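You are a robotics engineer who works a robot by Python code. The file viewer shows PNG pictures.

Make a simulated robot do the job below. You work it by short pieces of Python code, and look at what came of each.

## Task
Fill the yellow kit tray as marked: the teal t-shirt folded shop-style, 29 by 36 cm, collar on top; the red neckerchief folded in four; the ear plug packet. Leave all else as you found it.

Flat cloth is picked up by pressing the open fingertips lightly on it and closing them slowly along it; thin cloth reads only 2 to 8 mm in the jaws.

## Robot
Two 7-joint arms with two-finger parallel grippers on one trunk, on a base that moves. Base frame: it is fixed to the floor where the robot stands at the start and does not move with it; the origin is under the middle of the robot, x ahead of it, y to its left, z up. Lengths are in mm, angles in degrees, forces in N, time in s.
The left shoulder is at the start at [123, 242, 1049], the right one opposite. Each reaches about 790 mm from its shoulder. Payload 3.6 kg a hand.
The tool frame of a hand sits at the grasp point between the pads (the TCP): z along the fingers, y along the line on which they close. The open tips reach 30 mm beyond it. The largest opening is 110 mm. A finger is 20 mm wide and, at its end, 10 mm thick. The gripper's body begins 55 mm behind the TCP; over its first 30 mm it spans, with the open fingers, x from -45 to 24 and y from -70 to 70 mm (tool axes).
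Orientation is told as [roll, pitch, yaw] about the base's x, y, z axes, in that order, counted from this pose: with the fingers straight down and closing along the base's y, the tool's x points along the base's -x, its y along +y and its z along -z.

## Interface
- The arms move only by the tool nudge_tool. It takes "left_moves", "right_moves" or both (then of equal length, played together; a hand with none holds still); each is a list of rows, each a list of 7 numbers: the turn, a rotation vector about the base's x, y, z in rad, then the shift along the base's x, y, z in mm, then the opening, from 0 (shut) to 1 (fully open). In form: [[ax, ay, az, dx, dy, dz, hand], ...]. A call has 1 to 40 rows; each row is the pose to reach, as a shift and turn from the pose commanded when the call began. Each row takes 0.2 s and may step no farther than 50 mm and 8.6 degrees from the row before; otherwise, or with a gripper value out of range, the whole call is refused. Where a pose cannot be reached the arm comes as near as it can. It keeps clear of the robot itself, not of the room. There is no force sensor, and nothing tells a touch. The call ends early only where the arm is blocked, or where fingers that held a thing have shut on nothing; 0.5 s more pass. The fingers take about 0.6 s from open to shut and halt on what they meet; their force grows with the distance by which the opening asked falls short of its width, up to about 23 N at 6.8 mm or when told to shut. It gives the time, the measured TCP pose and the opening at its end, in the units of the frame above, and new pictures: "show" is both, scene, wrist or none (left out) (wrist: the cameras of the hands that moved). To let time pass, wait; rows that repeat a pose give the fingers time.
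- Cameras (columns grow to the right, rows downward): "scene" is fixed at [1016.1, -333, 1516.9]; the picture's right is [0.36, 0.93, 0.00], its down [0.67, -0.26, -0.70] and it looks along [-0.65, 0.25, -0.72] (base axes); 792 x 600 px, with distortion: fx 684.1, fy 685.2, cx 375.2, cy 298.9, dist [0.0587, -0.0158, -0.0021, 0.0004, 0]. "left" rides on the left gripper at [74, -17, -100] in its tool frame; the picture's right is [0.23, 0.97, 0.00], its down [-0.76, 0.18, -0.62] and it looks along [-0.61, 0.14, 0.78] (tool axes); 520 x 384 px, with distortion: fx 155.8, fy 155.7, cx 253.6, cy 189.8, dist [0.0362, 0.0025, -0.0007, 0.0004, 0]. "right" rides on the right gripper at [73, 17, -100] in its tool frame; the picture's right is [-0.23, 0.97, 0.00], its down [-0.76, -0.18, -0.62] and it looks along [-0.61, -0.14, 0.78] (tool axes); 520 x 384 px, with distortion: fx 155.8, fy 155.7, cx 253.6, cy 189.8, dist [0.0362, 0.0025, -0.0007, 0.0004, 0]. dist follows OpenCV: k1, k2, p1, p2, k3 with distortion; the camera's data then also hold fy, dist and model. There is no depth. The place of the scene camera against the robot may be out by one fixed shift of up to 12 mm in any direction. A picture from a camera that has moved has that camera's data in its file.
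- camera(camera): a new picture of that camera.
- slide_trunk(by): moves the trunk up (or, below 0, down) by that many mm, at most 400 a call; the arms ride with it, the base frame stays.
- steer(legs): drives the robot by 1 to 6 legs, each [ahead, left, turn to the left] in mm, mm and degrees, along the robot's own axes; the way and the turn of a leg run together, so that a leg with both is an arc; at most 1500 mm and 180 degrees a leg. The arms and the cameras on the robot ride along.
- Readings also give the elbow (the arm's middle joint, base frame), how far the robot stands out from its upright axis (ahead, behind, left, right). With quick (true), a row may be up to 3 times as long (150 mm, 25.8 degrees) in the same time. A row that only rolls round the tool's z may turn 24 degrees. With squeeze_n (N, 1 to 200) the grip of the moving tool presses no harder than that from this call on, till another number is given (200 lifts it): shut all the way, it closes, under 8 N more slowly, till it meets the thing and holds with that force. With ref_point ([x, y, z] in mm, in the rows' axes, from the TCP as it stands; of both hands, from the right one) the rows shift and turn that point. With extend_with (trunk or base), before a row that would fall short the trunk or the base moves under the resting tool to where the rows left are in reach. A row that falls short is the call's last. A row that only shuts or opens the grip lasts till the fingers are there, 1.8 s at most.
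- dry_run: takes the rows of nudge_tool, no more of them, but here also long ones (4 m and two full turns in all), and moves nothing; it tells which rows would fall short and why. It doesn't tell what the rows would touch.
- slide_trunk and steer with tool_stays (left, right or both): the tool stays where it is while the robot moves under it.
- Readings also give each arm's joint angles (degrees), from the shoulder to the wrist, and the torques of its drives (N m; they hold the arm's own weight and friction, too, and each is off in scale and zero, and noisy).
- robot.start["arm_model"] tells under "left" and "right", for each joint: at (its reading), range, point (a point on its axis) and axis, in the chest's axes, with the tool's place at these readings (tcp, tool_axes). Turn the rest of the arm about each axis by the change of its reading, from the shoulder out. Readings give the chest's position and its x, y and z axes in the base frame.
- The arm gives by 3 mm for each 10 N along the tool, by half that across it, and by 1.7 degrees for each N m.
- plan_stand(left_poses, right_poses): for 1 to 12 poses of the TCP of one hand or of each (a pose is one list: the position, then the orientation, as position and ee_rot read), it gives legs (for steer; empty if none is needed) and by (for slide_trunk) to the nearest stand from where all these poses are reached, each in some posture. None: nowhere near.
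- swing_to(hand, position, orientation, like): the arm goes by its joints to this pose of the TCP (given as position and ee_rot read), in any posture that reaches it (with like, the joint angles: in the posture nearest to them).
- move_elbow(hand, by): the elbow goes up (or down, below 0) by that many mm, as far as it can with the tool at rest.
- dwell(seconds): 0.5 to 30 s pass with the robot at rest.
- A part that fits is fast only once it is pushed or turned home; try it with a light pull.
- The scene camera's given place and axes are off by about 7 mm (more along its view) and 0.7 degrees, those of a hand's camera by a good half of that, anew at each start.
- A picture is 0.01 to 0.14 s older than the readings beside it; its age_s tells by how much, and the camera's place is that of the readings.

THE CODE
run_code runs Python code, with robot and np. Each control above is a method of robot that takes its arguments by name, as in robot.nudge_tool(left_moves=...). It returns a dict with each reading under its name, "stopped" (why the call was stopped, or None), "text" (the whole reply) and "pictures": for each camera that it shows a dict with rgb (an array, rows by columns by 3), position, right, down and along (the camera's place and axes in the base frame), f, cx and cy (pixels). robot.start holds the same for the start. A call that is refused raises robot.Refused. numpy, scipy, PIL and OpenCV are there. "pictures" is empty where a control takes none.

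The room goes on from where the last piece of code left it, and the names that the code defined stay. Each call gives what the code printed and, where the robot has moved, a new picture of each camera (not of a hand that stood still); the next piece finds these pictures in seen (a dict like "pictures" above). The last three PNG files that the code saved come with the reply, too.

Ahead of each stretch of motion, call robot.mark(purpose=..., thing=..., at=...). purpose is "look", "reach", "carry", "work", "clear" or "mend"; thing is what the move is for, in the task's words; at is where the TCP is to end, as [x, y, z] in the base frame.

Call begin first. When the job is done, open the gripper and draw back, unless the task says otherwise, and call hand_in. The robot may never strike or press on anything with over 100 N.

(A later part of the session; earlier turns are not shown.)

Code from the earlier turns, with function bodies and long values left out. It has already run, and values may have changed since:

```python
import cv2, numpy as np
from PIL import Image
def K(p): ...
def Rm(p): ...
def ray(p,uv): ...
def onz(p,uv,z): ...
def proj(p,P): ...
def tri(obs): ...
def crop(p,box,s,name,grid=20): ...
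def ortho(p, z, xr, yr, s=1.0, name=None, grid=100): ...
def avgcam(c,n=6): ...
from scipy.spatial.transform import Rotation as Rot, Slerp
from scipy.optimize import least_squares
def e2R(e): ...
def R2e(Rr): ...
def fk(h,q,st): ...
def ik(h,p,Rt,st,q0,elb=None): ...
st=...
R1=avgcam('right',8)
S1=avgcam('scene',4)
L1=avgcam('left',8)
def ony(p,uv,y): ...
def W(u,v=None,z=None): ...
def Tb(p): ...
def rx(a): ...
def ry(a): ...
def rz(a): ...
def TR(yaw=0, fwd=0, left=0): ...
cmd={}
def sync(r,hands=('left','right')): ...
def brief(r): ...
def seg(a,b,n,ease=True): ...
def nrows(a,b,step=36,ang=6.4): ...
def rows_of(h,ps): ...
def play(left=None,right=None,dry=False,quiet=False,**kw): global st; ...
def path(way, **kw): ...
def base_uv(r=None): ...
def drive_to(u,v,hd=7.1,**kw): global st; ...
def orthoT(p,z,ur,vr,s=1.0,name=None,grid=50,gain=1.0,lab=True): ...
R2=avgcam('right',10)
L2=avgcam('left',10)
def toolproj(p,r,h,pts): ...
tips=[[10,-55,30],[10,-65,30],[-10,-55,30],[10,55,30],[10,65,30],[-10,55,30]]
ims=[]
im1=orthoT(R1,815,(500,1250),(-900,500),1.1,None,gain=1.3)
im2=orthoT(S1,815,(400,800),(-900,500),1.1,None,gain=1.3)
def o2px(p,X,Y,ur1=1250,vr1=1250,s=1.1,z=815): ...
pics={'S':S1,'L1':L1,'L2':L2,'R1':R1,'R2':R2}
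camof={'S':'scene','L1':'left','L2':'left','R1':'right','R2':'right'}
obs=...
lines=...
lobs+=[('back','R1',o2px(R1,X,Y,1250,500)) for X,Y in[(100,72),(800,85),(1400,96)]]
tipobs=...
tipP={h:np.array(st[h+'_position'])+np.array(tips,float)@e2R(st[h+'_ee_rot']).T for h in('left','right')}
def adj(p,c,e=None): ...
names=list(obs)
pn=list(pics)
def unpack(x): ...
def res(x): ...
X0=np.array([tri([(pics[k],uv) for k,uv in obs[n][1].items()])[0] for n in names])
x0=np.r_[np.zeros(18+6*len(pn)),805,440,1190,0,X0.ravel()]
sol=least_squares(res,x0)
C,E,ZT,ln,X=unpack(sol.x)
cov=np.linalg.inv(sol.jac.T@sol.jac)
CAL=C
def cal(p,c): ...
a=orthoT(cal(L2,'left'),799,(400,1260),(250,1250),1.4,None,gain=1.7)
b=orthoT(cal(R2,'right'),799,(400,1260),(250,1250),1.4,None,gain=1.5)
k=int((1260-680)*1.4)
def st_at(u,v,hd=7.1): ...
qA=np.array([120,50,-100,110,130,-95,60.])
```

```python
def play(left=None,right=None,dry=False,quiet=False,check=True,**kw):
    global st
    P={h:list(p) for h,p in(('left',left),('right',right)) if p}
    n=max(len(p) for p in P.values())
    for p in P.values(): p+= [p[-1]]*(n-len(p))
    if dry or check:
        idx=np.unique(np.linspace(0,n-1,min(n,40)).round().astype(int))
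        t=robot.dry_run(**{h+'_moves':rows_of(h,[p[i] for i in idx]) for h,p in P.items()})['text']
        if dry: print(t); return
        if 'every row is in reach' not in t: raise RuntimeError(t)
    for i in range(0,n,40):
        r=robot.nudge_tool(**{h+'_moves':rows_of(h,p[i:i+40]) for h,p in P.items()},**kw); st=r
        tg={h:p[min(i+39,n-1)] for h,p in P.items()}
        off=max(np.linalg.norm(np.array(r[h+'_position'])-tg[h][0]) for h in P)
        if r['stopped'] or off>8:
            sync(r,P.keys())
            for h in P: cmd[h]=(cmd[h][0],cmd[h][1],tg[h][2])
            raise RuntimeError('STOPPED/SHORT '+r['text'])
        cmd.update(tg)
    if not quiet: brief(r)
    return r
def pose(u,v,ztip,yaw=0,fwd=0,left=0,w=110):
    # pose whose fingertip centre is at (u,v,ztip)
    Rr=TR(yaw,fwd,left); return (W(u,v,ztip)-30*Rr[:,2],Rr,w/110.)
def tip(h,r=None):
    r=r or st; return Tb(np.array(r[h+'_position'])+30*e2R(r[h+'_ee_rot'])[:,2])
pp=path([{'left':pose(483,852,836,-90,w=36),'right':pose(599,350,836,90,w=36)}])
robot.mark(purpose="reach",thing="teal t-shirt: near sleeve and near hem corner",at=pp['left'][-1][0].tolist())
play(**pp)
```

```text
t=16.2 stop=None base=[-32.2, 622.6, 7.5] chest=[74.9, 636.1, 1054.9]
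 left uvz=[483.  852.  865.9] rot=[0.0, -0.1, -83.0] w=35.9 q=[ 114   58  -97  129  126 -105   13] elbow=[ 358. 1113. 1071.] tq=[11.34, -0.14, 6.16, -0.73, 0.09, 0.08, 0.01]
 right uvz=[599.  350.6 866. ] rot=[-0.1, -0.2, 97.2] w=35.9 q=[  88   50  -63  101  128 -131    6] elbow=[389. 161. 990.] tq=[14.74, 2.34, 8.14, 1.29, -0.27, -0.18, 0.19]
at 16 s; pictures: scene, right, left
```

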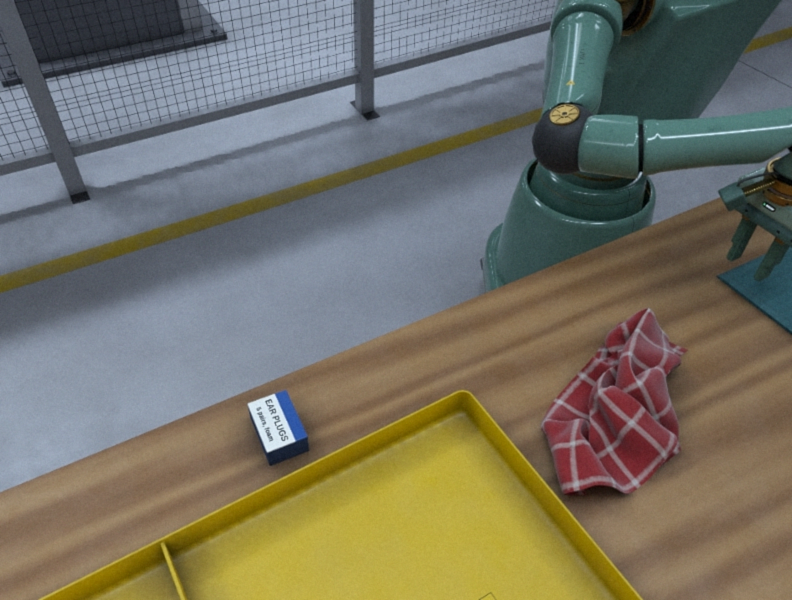

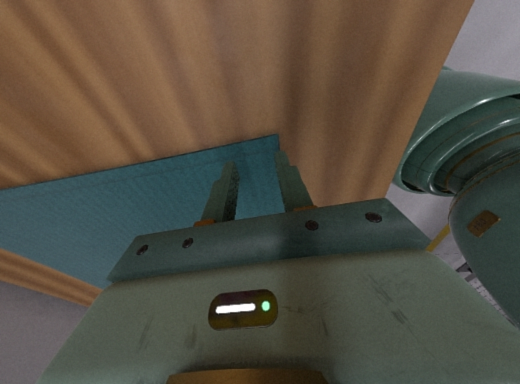

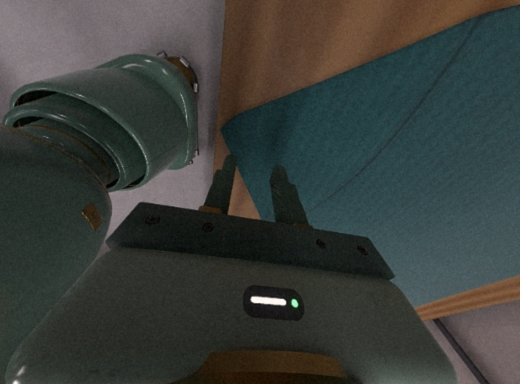

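```python
L3=avgcam('left',6); R3=avgcam('right',6); S3=avgcam('scene',4)
def fingers(im,h,ur1,vr1,s,ps=None):
    p,Rr,g=ps or cmd[h]; w=g*110/2
    for sg in(1,-1):
        c=np.array([[10,sg*w,30],[-10,sg*w,30],[-10,sg*(w+10),30],[10,sg*(w+10),30]]); t=Tb(p+c@Rr.T)
        cv2.polylines(im,[np.c_[(vr1-t[:,1])*s,(ur1-t[:,0])*s].round().astype(np.int32)],True,(255,255,0),1)
    return im
a=fingers(orthoT(cal(L3,'left'),799,(400,640),(760,1000),3,None,20,gain=2),'left',640,1000,3)
b=fingers(orthoT(cal(R3,'right'),799,(500,740),(240,480),3,None,20,gain=2),'right',740,480,3)
Image.fromarray(np.hstack([a,b])).save('a.png')
X,e=tri([(cal(L3,'left'),(93,216)),(cal(R3,'right'),(484,223))]); print('belly plate',Tb(X)-[45,622,0],e)
print(Tb(tri([(cal(R3,'right'),(278,134)),(cal(R2,'right'),obs['hemN'][1]['R2']),(cal(S1,'scene'),(716.5,277))])[0]))
q=dict(L3); q['rgb']=np.clip(L3['rgb']*1.6,0,255).astype(np.uint8); crop(q,(0,20,300,300),4,'b.png')
```

```text
belly plate [164.9   0.8 751.7] [array([-1.5,  0.7]), array([-2.2, -0.6])]
[573.1 336.8 802.2]
at 16 s; pictures: a.png, b.png
```

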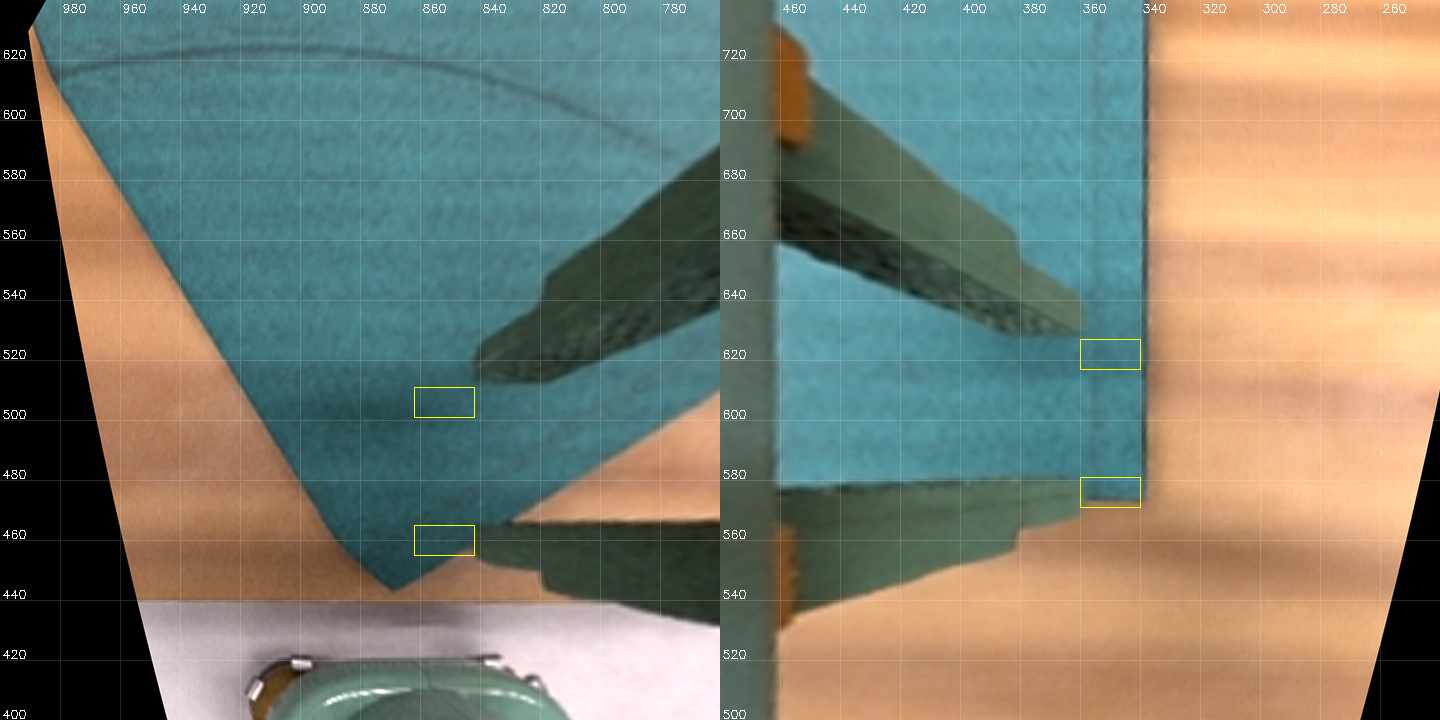

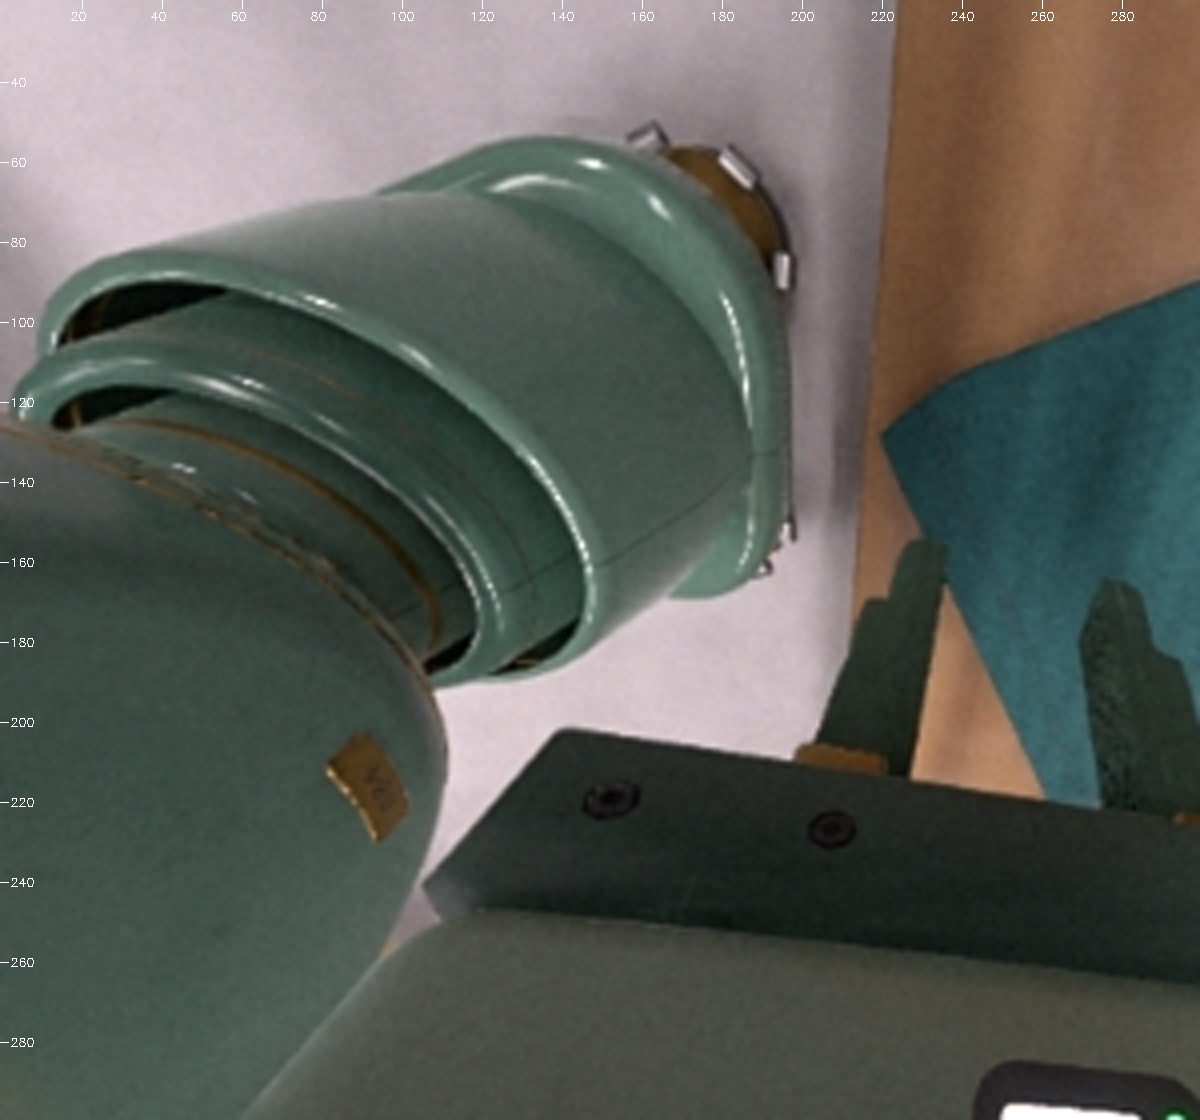

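```python
def jac(h,r):
    q=np.array(r[h+'_joint angles'],float); p,_,_=fk(h,q,r); J=[]
    for i in range(7):
        d=q.copy(); d[i]+=.1; J.append((fk(h,d,r)[0]-p)/np.radians(.1)/1000)
    return np.array(J)
def fz(h,r,r0):
    J=jac(h,r)[:4,2]; dt=(np.array(r[h+'_joint torques'])-np.array(r0[h+'_joint torques']))[:4]
    return float(-J@dt/(J@J))
def shifted(h,du=0,dv=0,dz=0,w=None):
    p,Rr,g=cmd[h]; return (p+W(du,dv,dz),Rr,g if w is None else w/110.)
r=robot.camera(camera='scene'); print([k for k in r if k!='pictures'])
r0=play(**path([{'left':pose(484,854,808,-90,w=36),'right':pose(600,352,808,90,w=36),'n':3}]))
for k in range(2):
    r=play(left=[shifted('left',dz=-3)],right=[shifted('right',dz=-3)],check=False,quiet=True)
    print([(h,tip(h).round(1),round(fz(h,r,r0),1),r[h+'_joint torques']) for h in('left','right')])
```

```text
['stopped', 'text', 'taken']
t=17.3 stop=None base=[-32.2, 622.6, 7.5] chest=[74.8, 636.1, 1054.9]
 left uvz=[483.2 854.3 838.1] rot=[-0.1, -0.1, -82.9] w=35.9 q=[ 110   58  -98  129  120 -102   12] elbow=[ 358. 1114. 1056.] tq=[11.02, -0.36, 6.65, -0.39, 0.01, 0.05, -0.11]
 right uvz=[599.5 352.1 839.1] rot=[-0.2, -0.2, 97.2] w=35.9 q=[  84   49  -62  101  123 -128    3] elbow=[386. 164. 974.] tq=[13.76, 1.86, 8.19, 1.73, -0.34, -0.15, 0.18]
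[('left', array([484.4, 854.3, 805.1]), 2.1, [10.32, -0.24, 6.13, 0.04, -0.03, 0.23, -0.03]), ('right', array([600.2, 352.7, 805.5]), -0.3, [13.98, 1.9, 8.16, 1.54, -0.31, -0.19, 0.15])]
[('left', array([484.1, 854.4, 803.4]), 3.3, [10.44, -0.47, 5.2, -0.53, 0.0, 0.13, -0.07]), ('right', array([599.4, 352.5, 803. ]), 0.3, [13.92, 1.79, 7.84, 1.15, -0.34, -0.24, 0.1])]
at 19 s; pictures: scene, right, left
```

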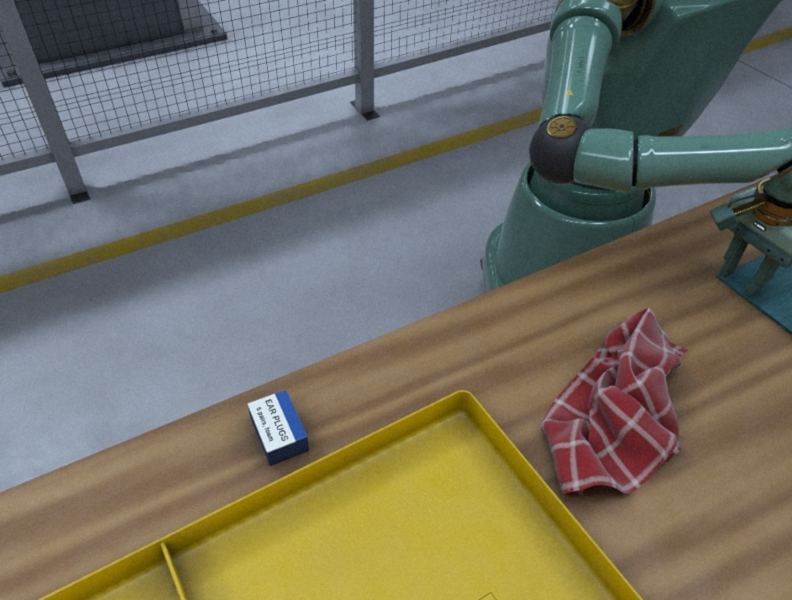

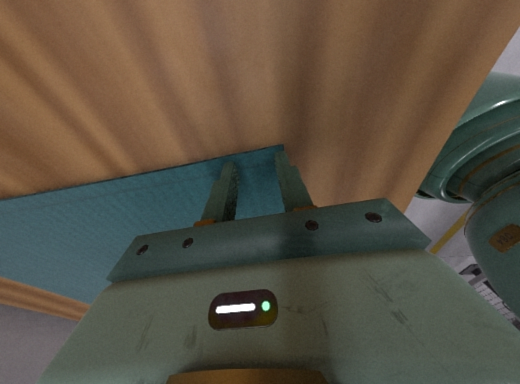

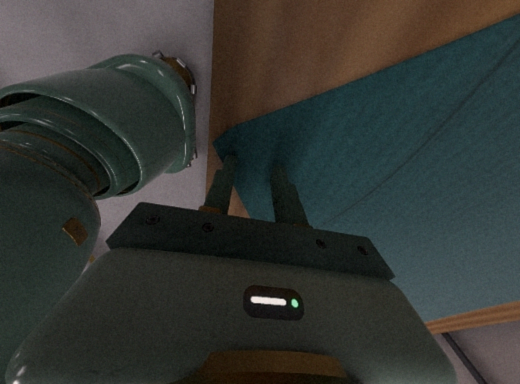

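```python
def zoom(name='a.png',box=(170,100,350,240),s=4,gain=2.0,hands=('left','right'),n=4):
    ims=[]
    for h in hands:
        p=avgcam(h,n); ims.append(crop(np.clip(255*(p['rgb']/255.)**.75*gain*.7,0,255).astype(np.uint8),box,s,name,20))
    Image.fromarray(np.hstack(ims)).save(name)
zoom('a.png')
r=play(left=[shifted('left',dz=-1.5)],right=[shifted('right',dz=-3)],check=False,quiet=True)
print([(h,tip(h).round(1),round(fz(h,r,r0),1),r[h+'_joint torques']) for h in('left','right')])
zoom('b.png')
```

```text
[('left', array([484. , 854.5, 803.2]), 7.7, [8.7, 0.28, 4.42, -0.12, 0.22, 0.05, -0.09]), ('right', array([599.4, 352.5, 802.2]), 4.8, [11.73, 1.87, 6.9, 0.65, -0.58, -0.16, 0.13])]
at 19 s; pictures: scene, a.png, b.png
```

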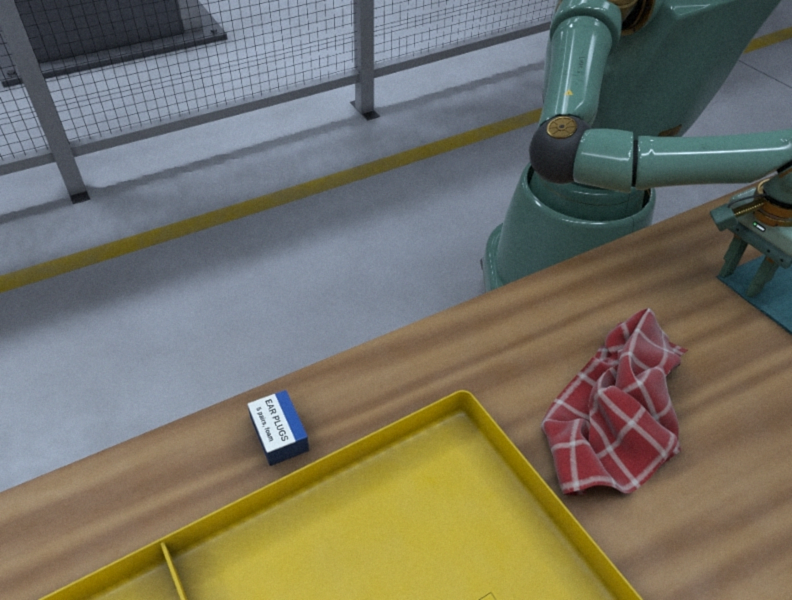

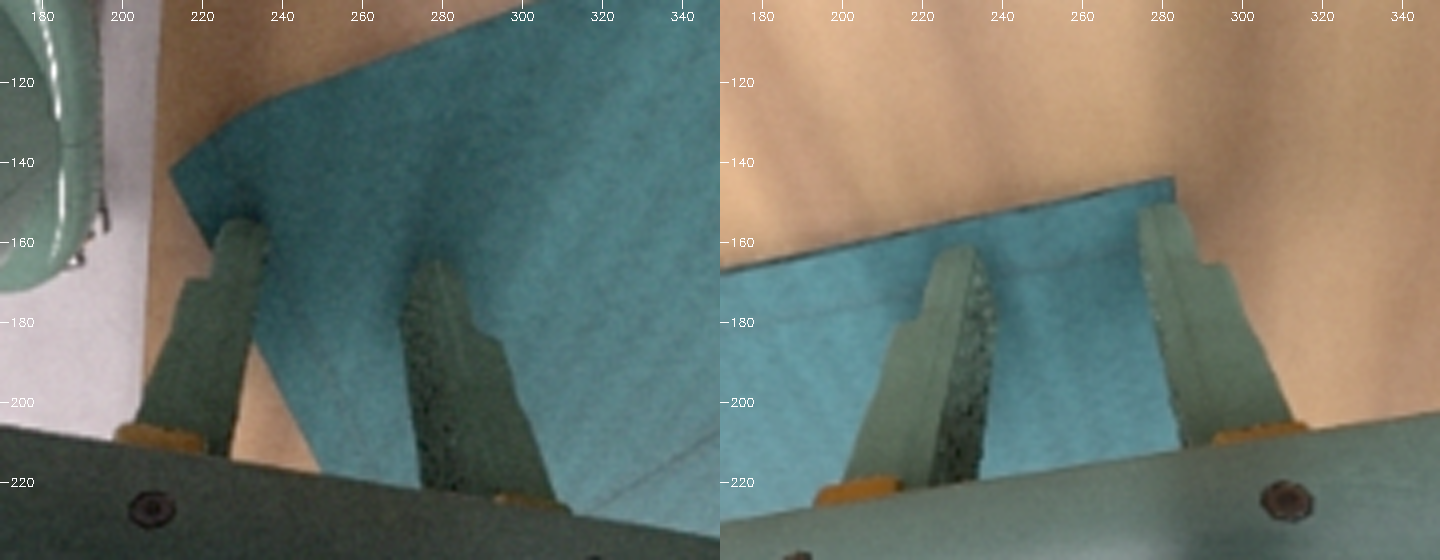

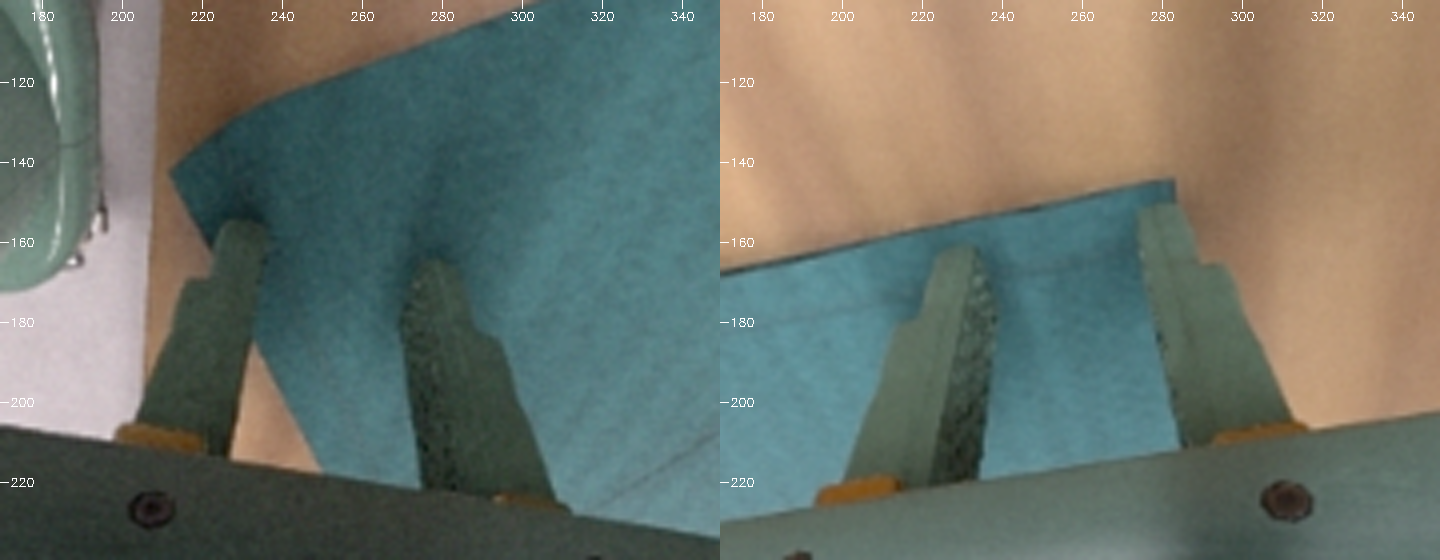

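```python
robot.mark(purpose="reach",thing="teal t-shirt: pinch near sleeve and near hem corner",at=cmd['left'][0].tolist())
def closing(h,du=0,dv=0,n=9,dz=0):
    a=cmd[h]; b=shifted(h,du,dv,dz,w=0); return seg(a,b,n,ease=False)+[b]
r=play(left=closing('left',du=12),right=closing('right',du=12),check=False)
zoom('a.png')
```

```text
t=21.3 stop=None base=[-32.2, 622.6, 7.5] chest=[74.3, 636.2, 1054.9]
 left uvz=[494.9 854.4 833.2] rot=[0.0, -0.3, -83.1] w=3.2 q=[ 109   57  -98  126  119 -102   10] elbow=[ 362. 1112. 1052.] tq=[10.0, -0.51, 4.72, -0.71, -0.17, 0.11, -0.04]
 right uvz=[610.9 352.8 832.3] rot=[-0.2, 0.1, 97.4] w=4.6 q=[  83   47  -62   98  121 -128    1] elbow=[392. 171. 969.] tq=[12.12, 2.41, 7.33, 0.69, -0.61, -0.16, 0.11]
at 21 s; pictures: scene, right, left, a.png
```

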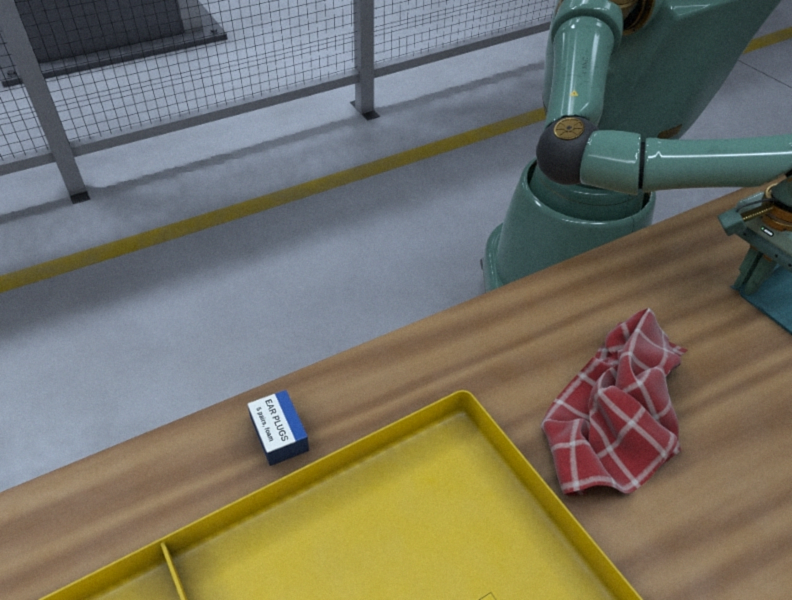

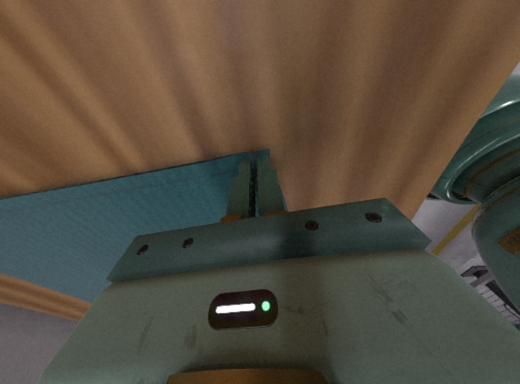

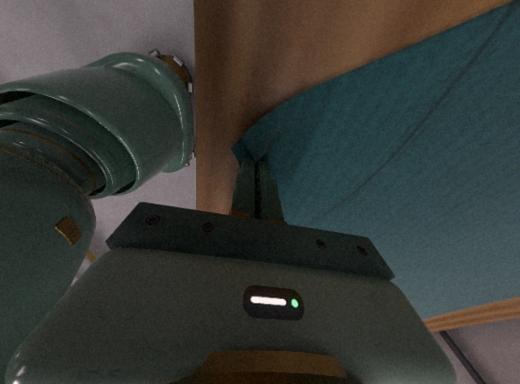

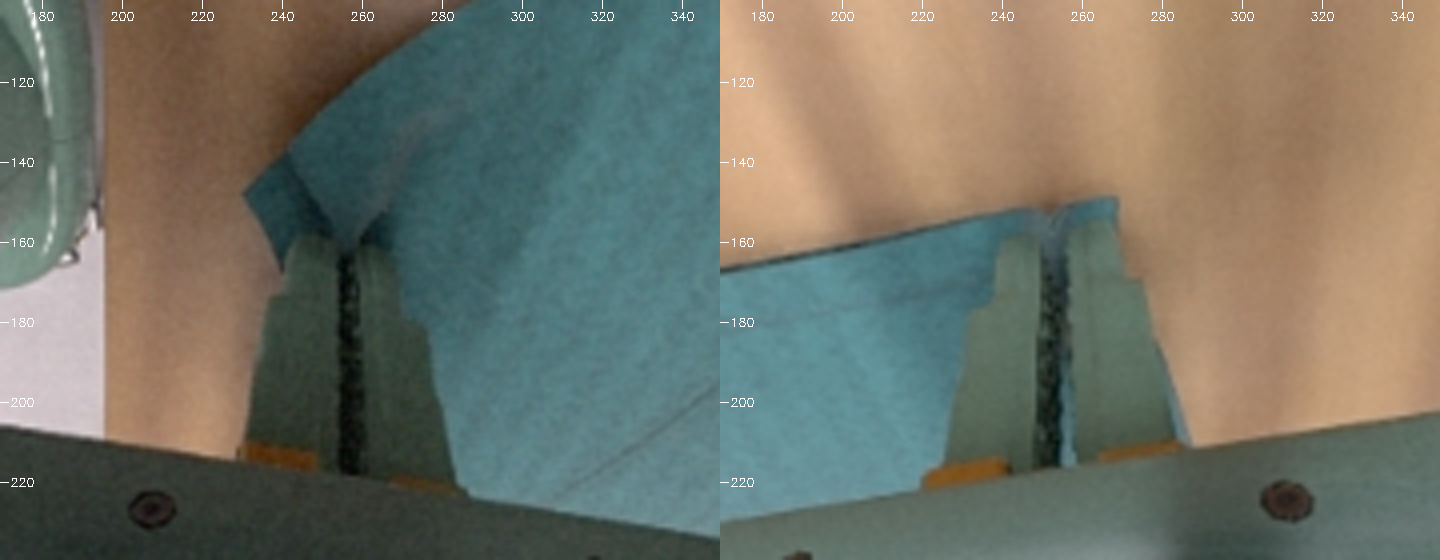

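```python
pp=path([{'left':shifted('left',-8,0,14),'right':shifted('right',-8,0,14),'n':2},
         {'left':shifted('left',-80,0,18),'right':shifted('right',-80,0,18),'n':6}])
robot.mark(purpose="work",thing="teal t-shirt: draw it nearer so the far sleeve is in reach",at=W(290,854,848).tolist())
r=play(**pp)
zoom('a.png')
```

```text
t=23.4 stop=None base=[-32.2, 622.6, 7.5] chest=[75.3, 636.2, 1055.1]
 left uvz=[416.3 854.5 848.4] rot=[-0.2, -0.1, -83.1] w=3.2 q=[ 112   64  -99  143  121 -104   21] elbow=[ 333. 1131. 1061.] tq=[8.59, -0.86, 4.77, -0.47, 0.25, 0.1, -0.06]
 right uvz=[531.5 352.9 847.8] rot=[0.0, 0.0, 97.3] w=4.6 q=[  83   58  -63  118  127 -127   12] elbow=[352. 132. 984.] tq=[12.36, 2.09, 7.72, 0.85, -0.18, -0.3, 0.15]
at 24 s; pictures: scene, right, left, a.png
```

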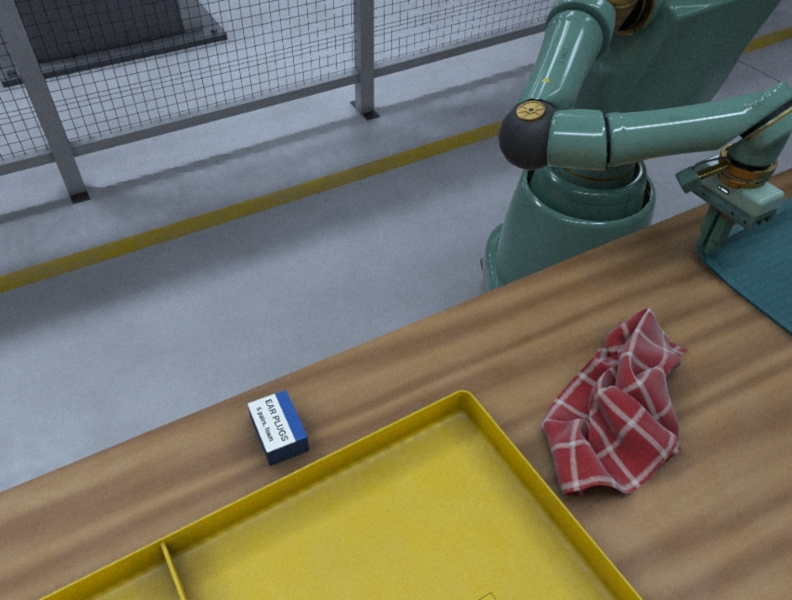

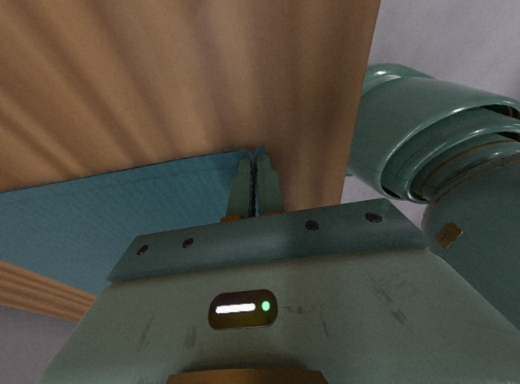

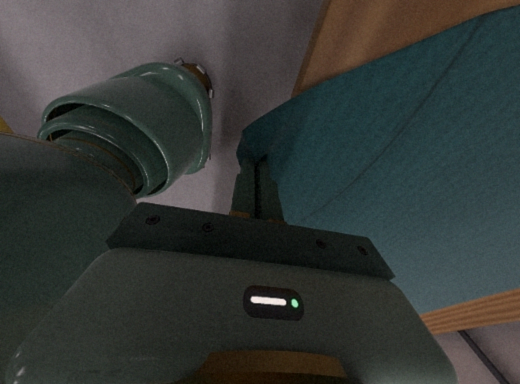

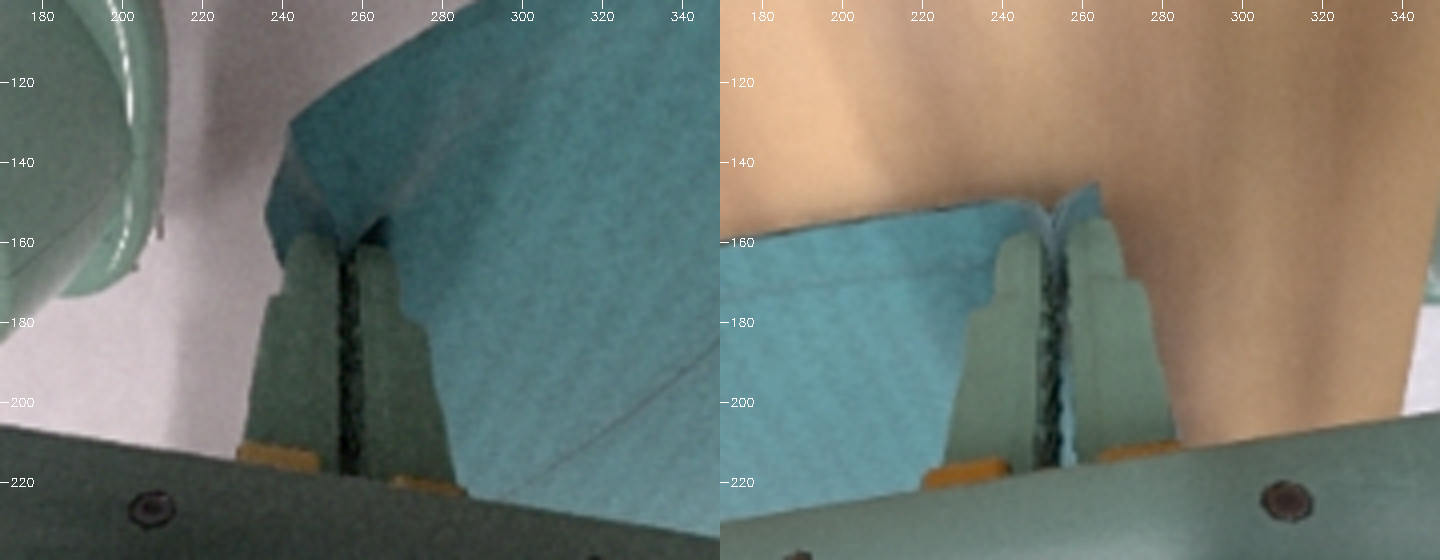

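```python
f=Tb(onz(cal(S1,'scene'),[(365,115),(80,198),(400,152)],0)); print('fence/line',f)
assert f[:2,0].max()<-600
def straight(du,dv=0,**kw):
    global st
    h0=st['robot x, y, heading'][2]; dl=rz(-h0)@W(du,dv,0)
    r=robot.steer(legs=[[float(dl[0]),float(dl[1]),0]],**kw); st=r
    if 'tool_stays' in kw:
        for h in('left','right'):
            if kw['tool_stays'] in(h,'both'): print(h,'cmd-meas',Tb(cmd[h][0])-Tb(r[h+'_position']))
    sync(r); brief(r); print('base uv',base_uv()); return r
r=straight(-130)
L4=avgcam('left',4); R4=avgcam('right',4)
a=orthoT(cal(L4,'left'),802,(250,1150),(200,1150),.85,None,gain=1.8); b=orthoT(cal(R4,'right'),802,(250,1150),(200,1150),.85,None,gain=1.8)
Image.fromarray(np.hstack([a,b])).save('a.png')
```

```text
fence/line [[-1250.7   703.2     0. ]
 [-1237.6  -444.3     0. ]
 [ -952.7   698.6    -0. ]]
t=25.4 stop=None base=[-157.4, 610.5, 7.4] chest=[-52.6, 620.8, 1055.0]
 left uvz=[287.4 855.1 848.2] rot=[-0.2, -0.1, -83.0] w=3.2 q=[ 112   64  -99  143  121 -104   21] elbow=[ 204. 1132. 1061.] tq=[8.94, -0.55, 5.05, -0.41, 0.17, 0.1, -0.07]
 right uvz=[403.1 353.5 847.4] rot=[-0.1, 0.0, 97.4] w=4.6 q=[  83   58  -63  118  127 -127   12] elbow=[224. 132. 984.] tq=[12.13, 2.54, 7.89, 0.68, -0.22, -0.27, 0.17]
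base uv (array([-80.7, 625.3]), 7.4)
at 26 s; pictures: scene, right, left, a.png
```

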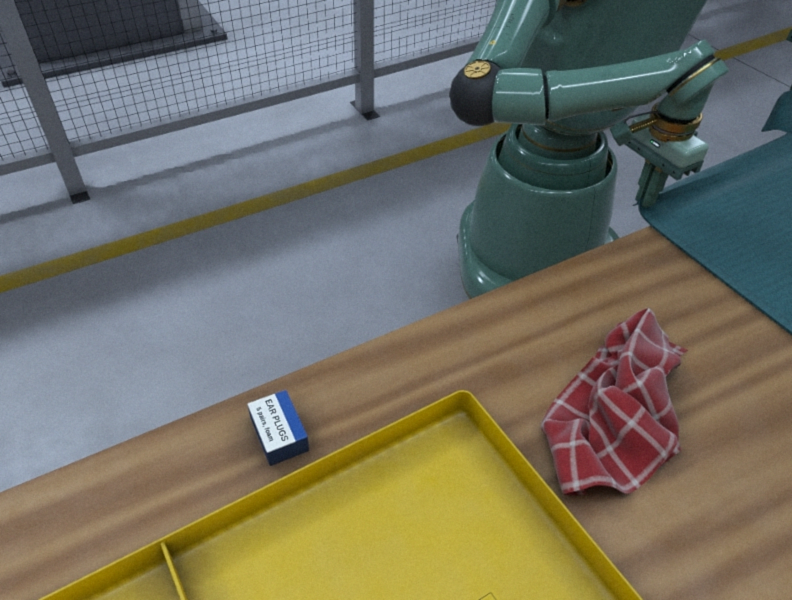

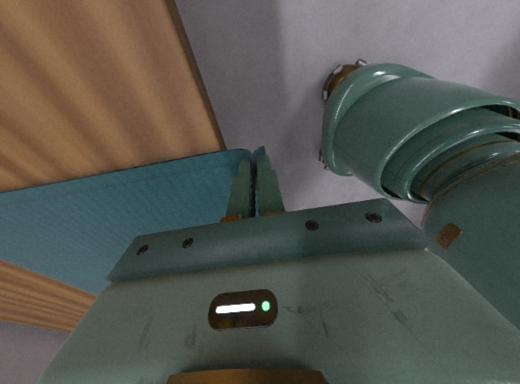

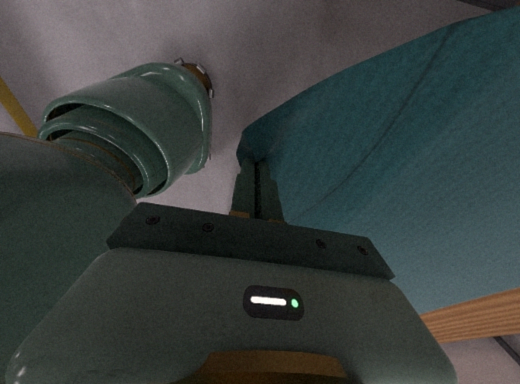

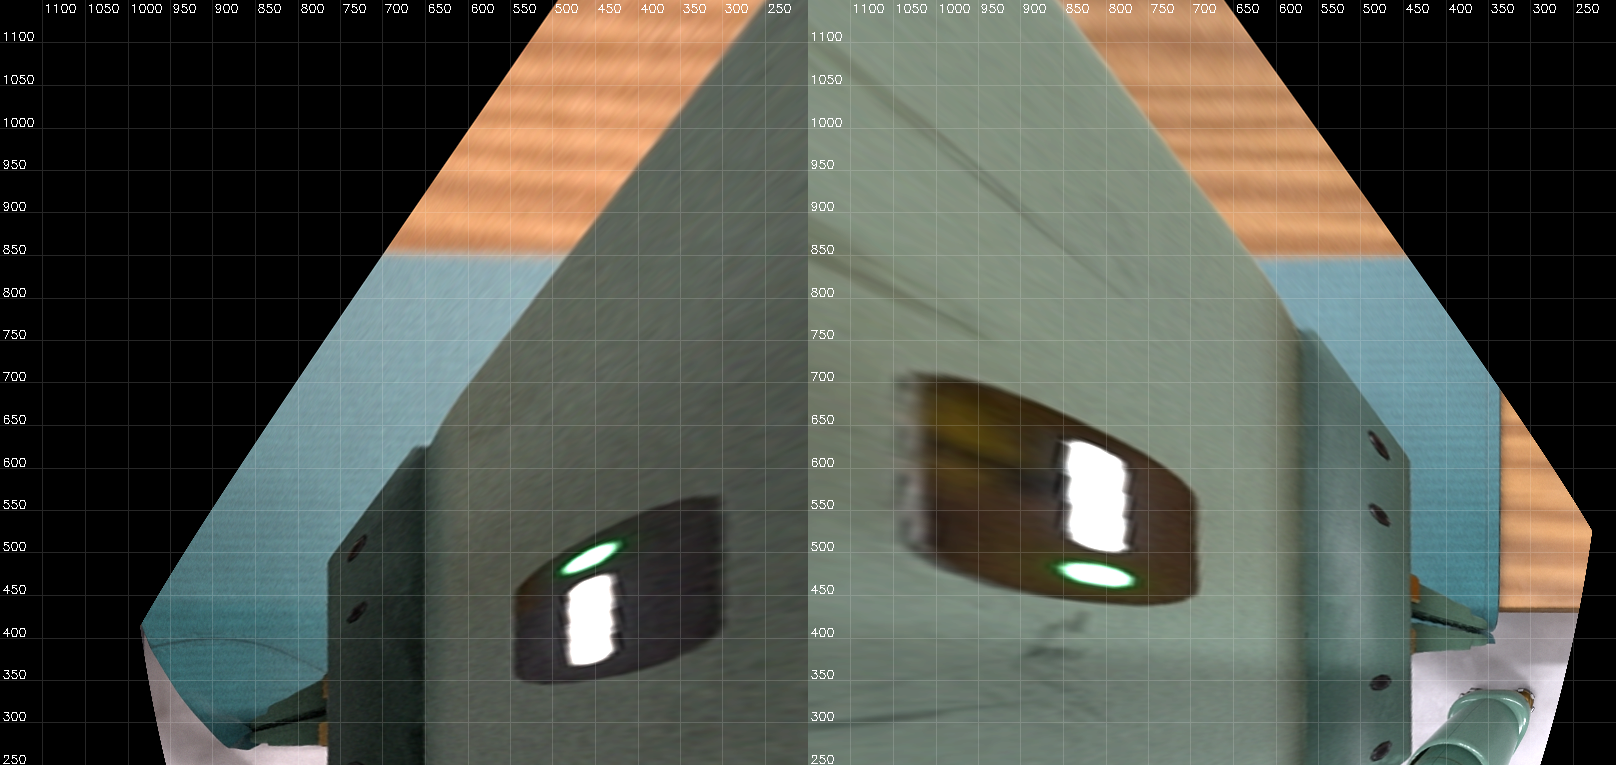

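```python
def arc(F,r,v,sg,a0,a1,n,yaw,hk,t0,t1,w=0,zb=802,zend=0):
    # tip path about fold line u=F; sg=+1 folds towards +u
    out=[]
    for i in range(1,n+1):
        t=i/n; a=np.radians(a0+(a1-a0)*t)
        out.append(pose(F-sg*r*np.cos(a),v,zb+zend+(r*hk-zend)*np.sin(a),yaw,t0+(t1-t0)*t,w=w))
    return out
Lp=arc(460,172,855,1,0,110,11,-90,.88,0,-10,zend=16); Rp=arc(460,57,353,1,0,110,11,90,.95,0,-10,zend=16)
robot.mark(purpose="work",thing="teal t-shirt: fold the near side and sleeve over the back",at=pose(632,855,820,-90,-35)[0].tolist())
r=play(left=Lp,right=Rp)
```

```text
t=28.4 stop=None base=[-157.5, 610.5, 7.4] chest=[-53.0, 620.6, 1055.0]
 left uvz=[523.5 854.6 975.1] rot=[-10.0, 0.2, -83.0] w=3.0 q=[ 123   31  -97   69  156 -132   -4] elbow=[ 311. 1004. 1124.] tq=[16.26, -0.27, 6.3, -1.42, 0.02, 0.15, -0.06]
 right uvz=[483.9 353.1 883.9] rot=[10.0, -0.1, 97.2] w=4.6 q=[  97   44  -71   88  143 -140    8] elbow=[ 287.  185. 1017.] tq=[15.06, 1.33, 8.31, 1.16, -0.31, -0.15, 0.11]
at 29 s; pictures: scene, right, left
```

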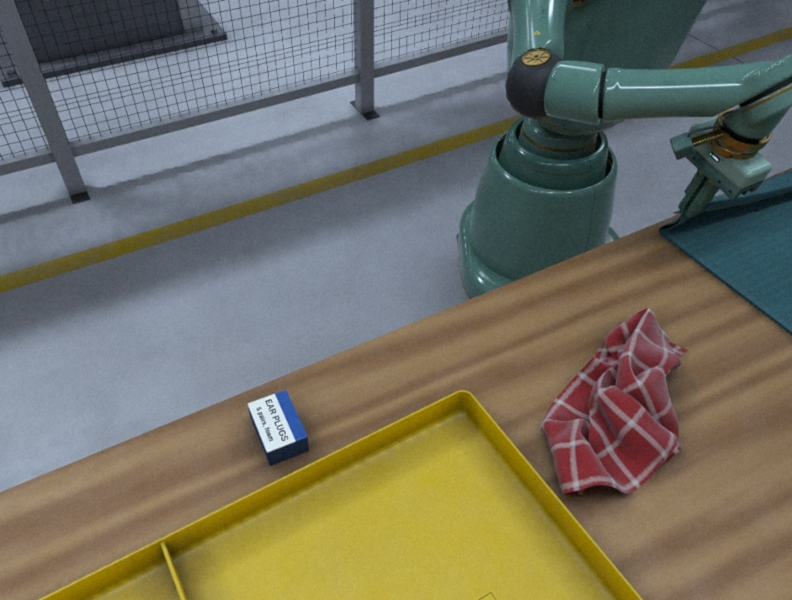

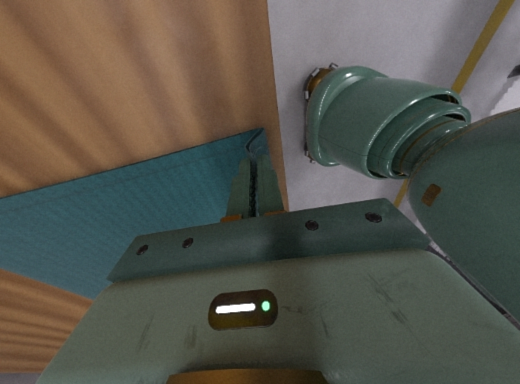

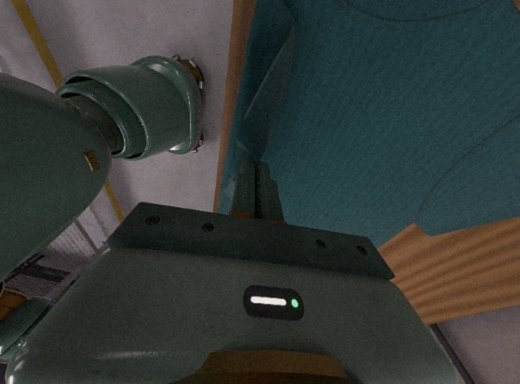

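```python
r=straight(185,tool_stays='both')
for t in(-35,-28):
    Lp=arc(460,171,855,1,110,180,8,-90,.88,-10,t,zend=18); Rp=arc(460,56,353,1,110,180,8,90,.95,-10,t,zend=18)
    play(left=Lp,right=Rp,dry=True)
zoom('a.png',(150,0,350,240),3.5)
```

```text
left cmd-meas [ 3.2  0.9 -0.2]
right cmd-meas [ 3.8  0.4 -0.3]
t=34.0 stop=None base=[21.0, 628.9, 7.6] chest=[127.7, 643.2, 1054.2]
 left uvz=[520.9 854.1 974.9] rot=[-10.1, 0.1, -83.0] w=3.0 q=[ 133   54  -98  120  160 -121   18] elbow=[ 408. 1102. 1134.] tq=[11.21, -2.66, 6.05, -1.95, 0.23, 0.21, -0.05]
 right uvz=[480.9 352.6 883.7] rot=[10.0, -0.2, 97.0] w=4.6 q=[  95   68  -71  134  147 -128   24] elbow=[ 371.  104. 1027.] tq=[9.44, 1.0, 7.06, -0.41, -0.1, -0.21, 0.16]
base uv (array([ 98.6, 621.5]), 7.6)
left hand would fall short: row 5, 6, 7, 8 (row 5: joint 5 at its end (1 is at the shoulder); short by 11.0 mm and 2.0 degrees; another posture of the arm reaches the last pose; with extend_with the robot looks for a place from which the rows are in reach)
every row is in reach
at 34 s; pictures: scene, right, a.png
```

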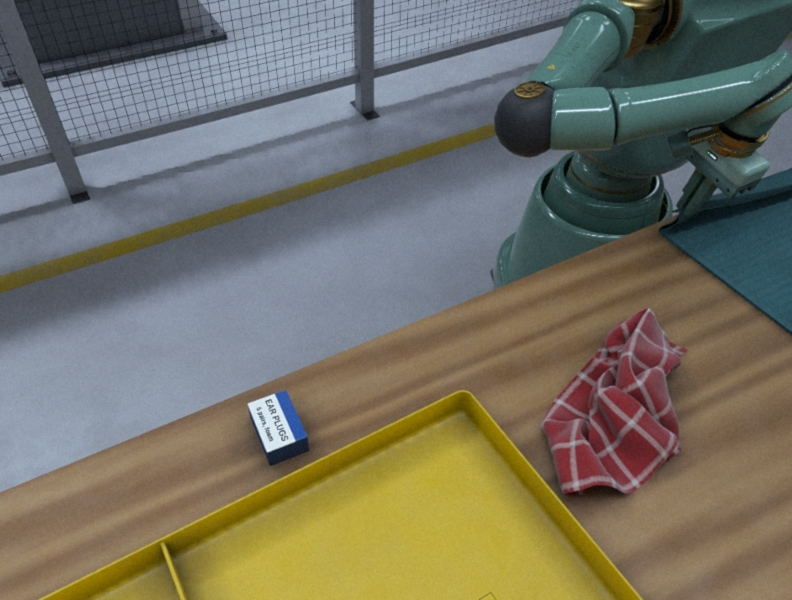

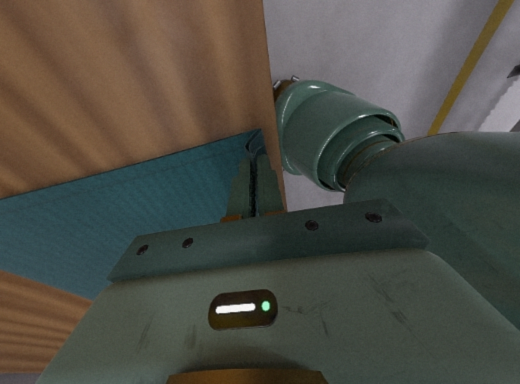

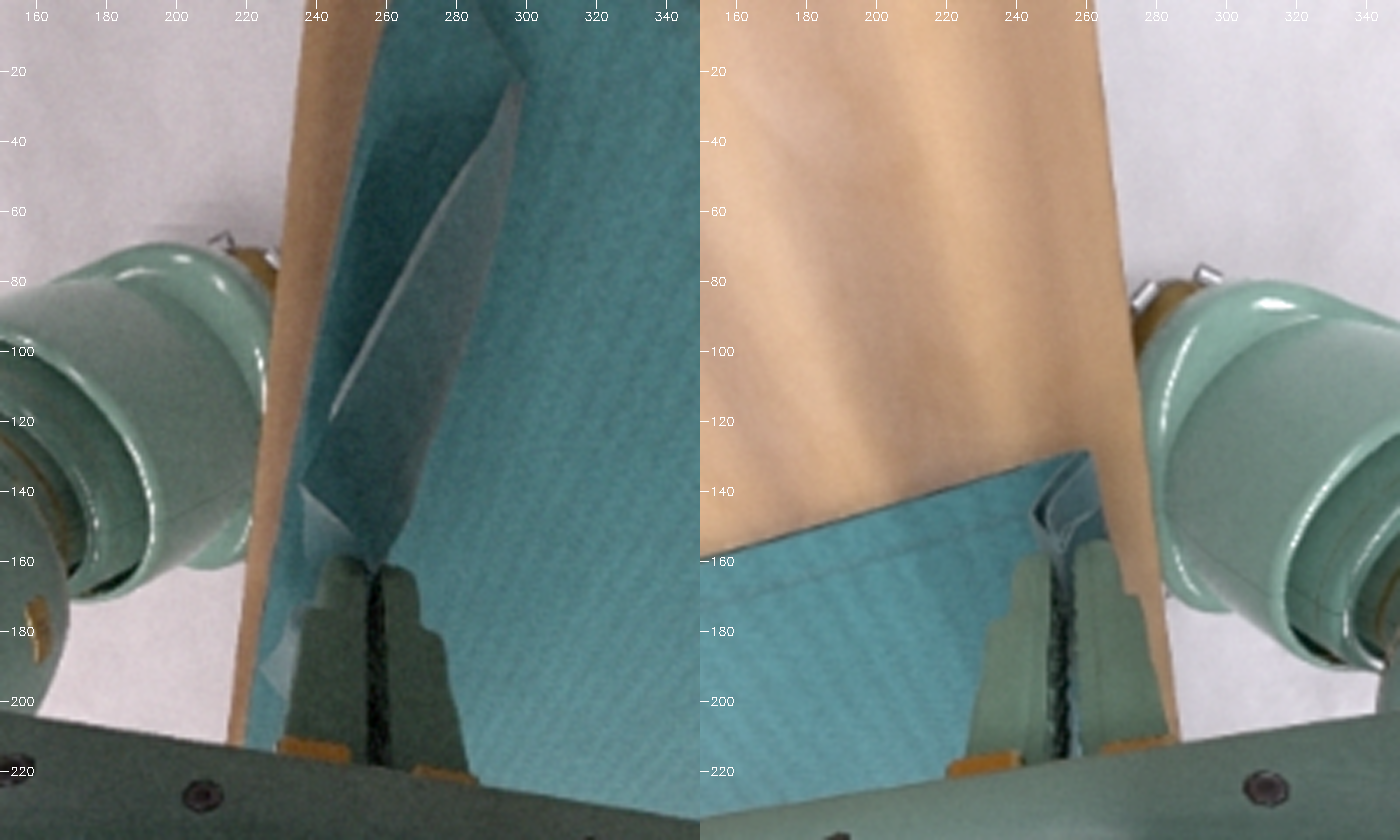

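```python
r=play(left=Lp,right=Rp)
L5=avgcam('left',4); R5=avgcam('right',4); S5=avgcam('scene',4)
a=orthoT(cal(L5,'left'),806,(400,800),(700,1100),2,None,gain=1.8); b=orthoT(cal(R5,'right'),806,(400,800),(200,600),2,None,gain=1.8)
Image.fromarray(np.hstack([a,b])).save('b.png')
zoom('a.png',(150,0,350,240),3.5)
crop(S5,(620,120,792,340),5,'c.png')
```

```text
t=36.1 stop=None base=[21.0, 628.9, 7.6] chest=[127.5, 643.2, 1054.2]
 left uvz=[645.5 855.  846.8] rot=[-28.1, -0.1, -83.0] w=3.0 q=[ 110   34 -102   75  159 -128   -4] elbow=[ 497. 1015. 1059.] tq=[16.11, -0.43, 5.76, -1.13, 0.41, 0.01, -0.09]
 right uvz=[530.  353.3 846.7] rot=[27.8, 0.1, 97.0] w=4.3 q=[  95   56  -81  109  158 -137   19] elbow=[ 423.  140. 1012.] tq=[12.06, 1.39, 8.19, 0.74, 0.0, 0.02, 0.15]
at 37 s; pictures: scene, right, left, b.png, a.png, c.png
```

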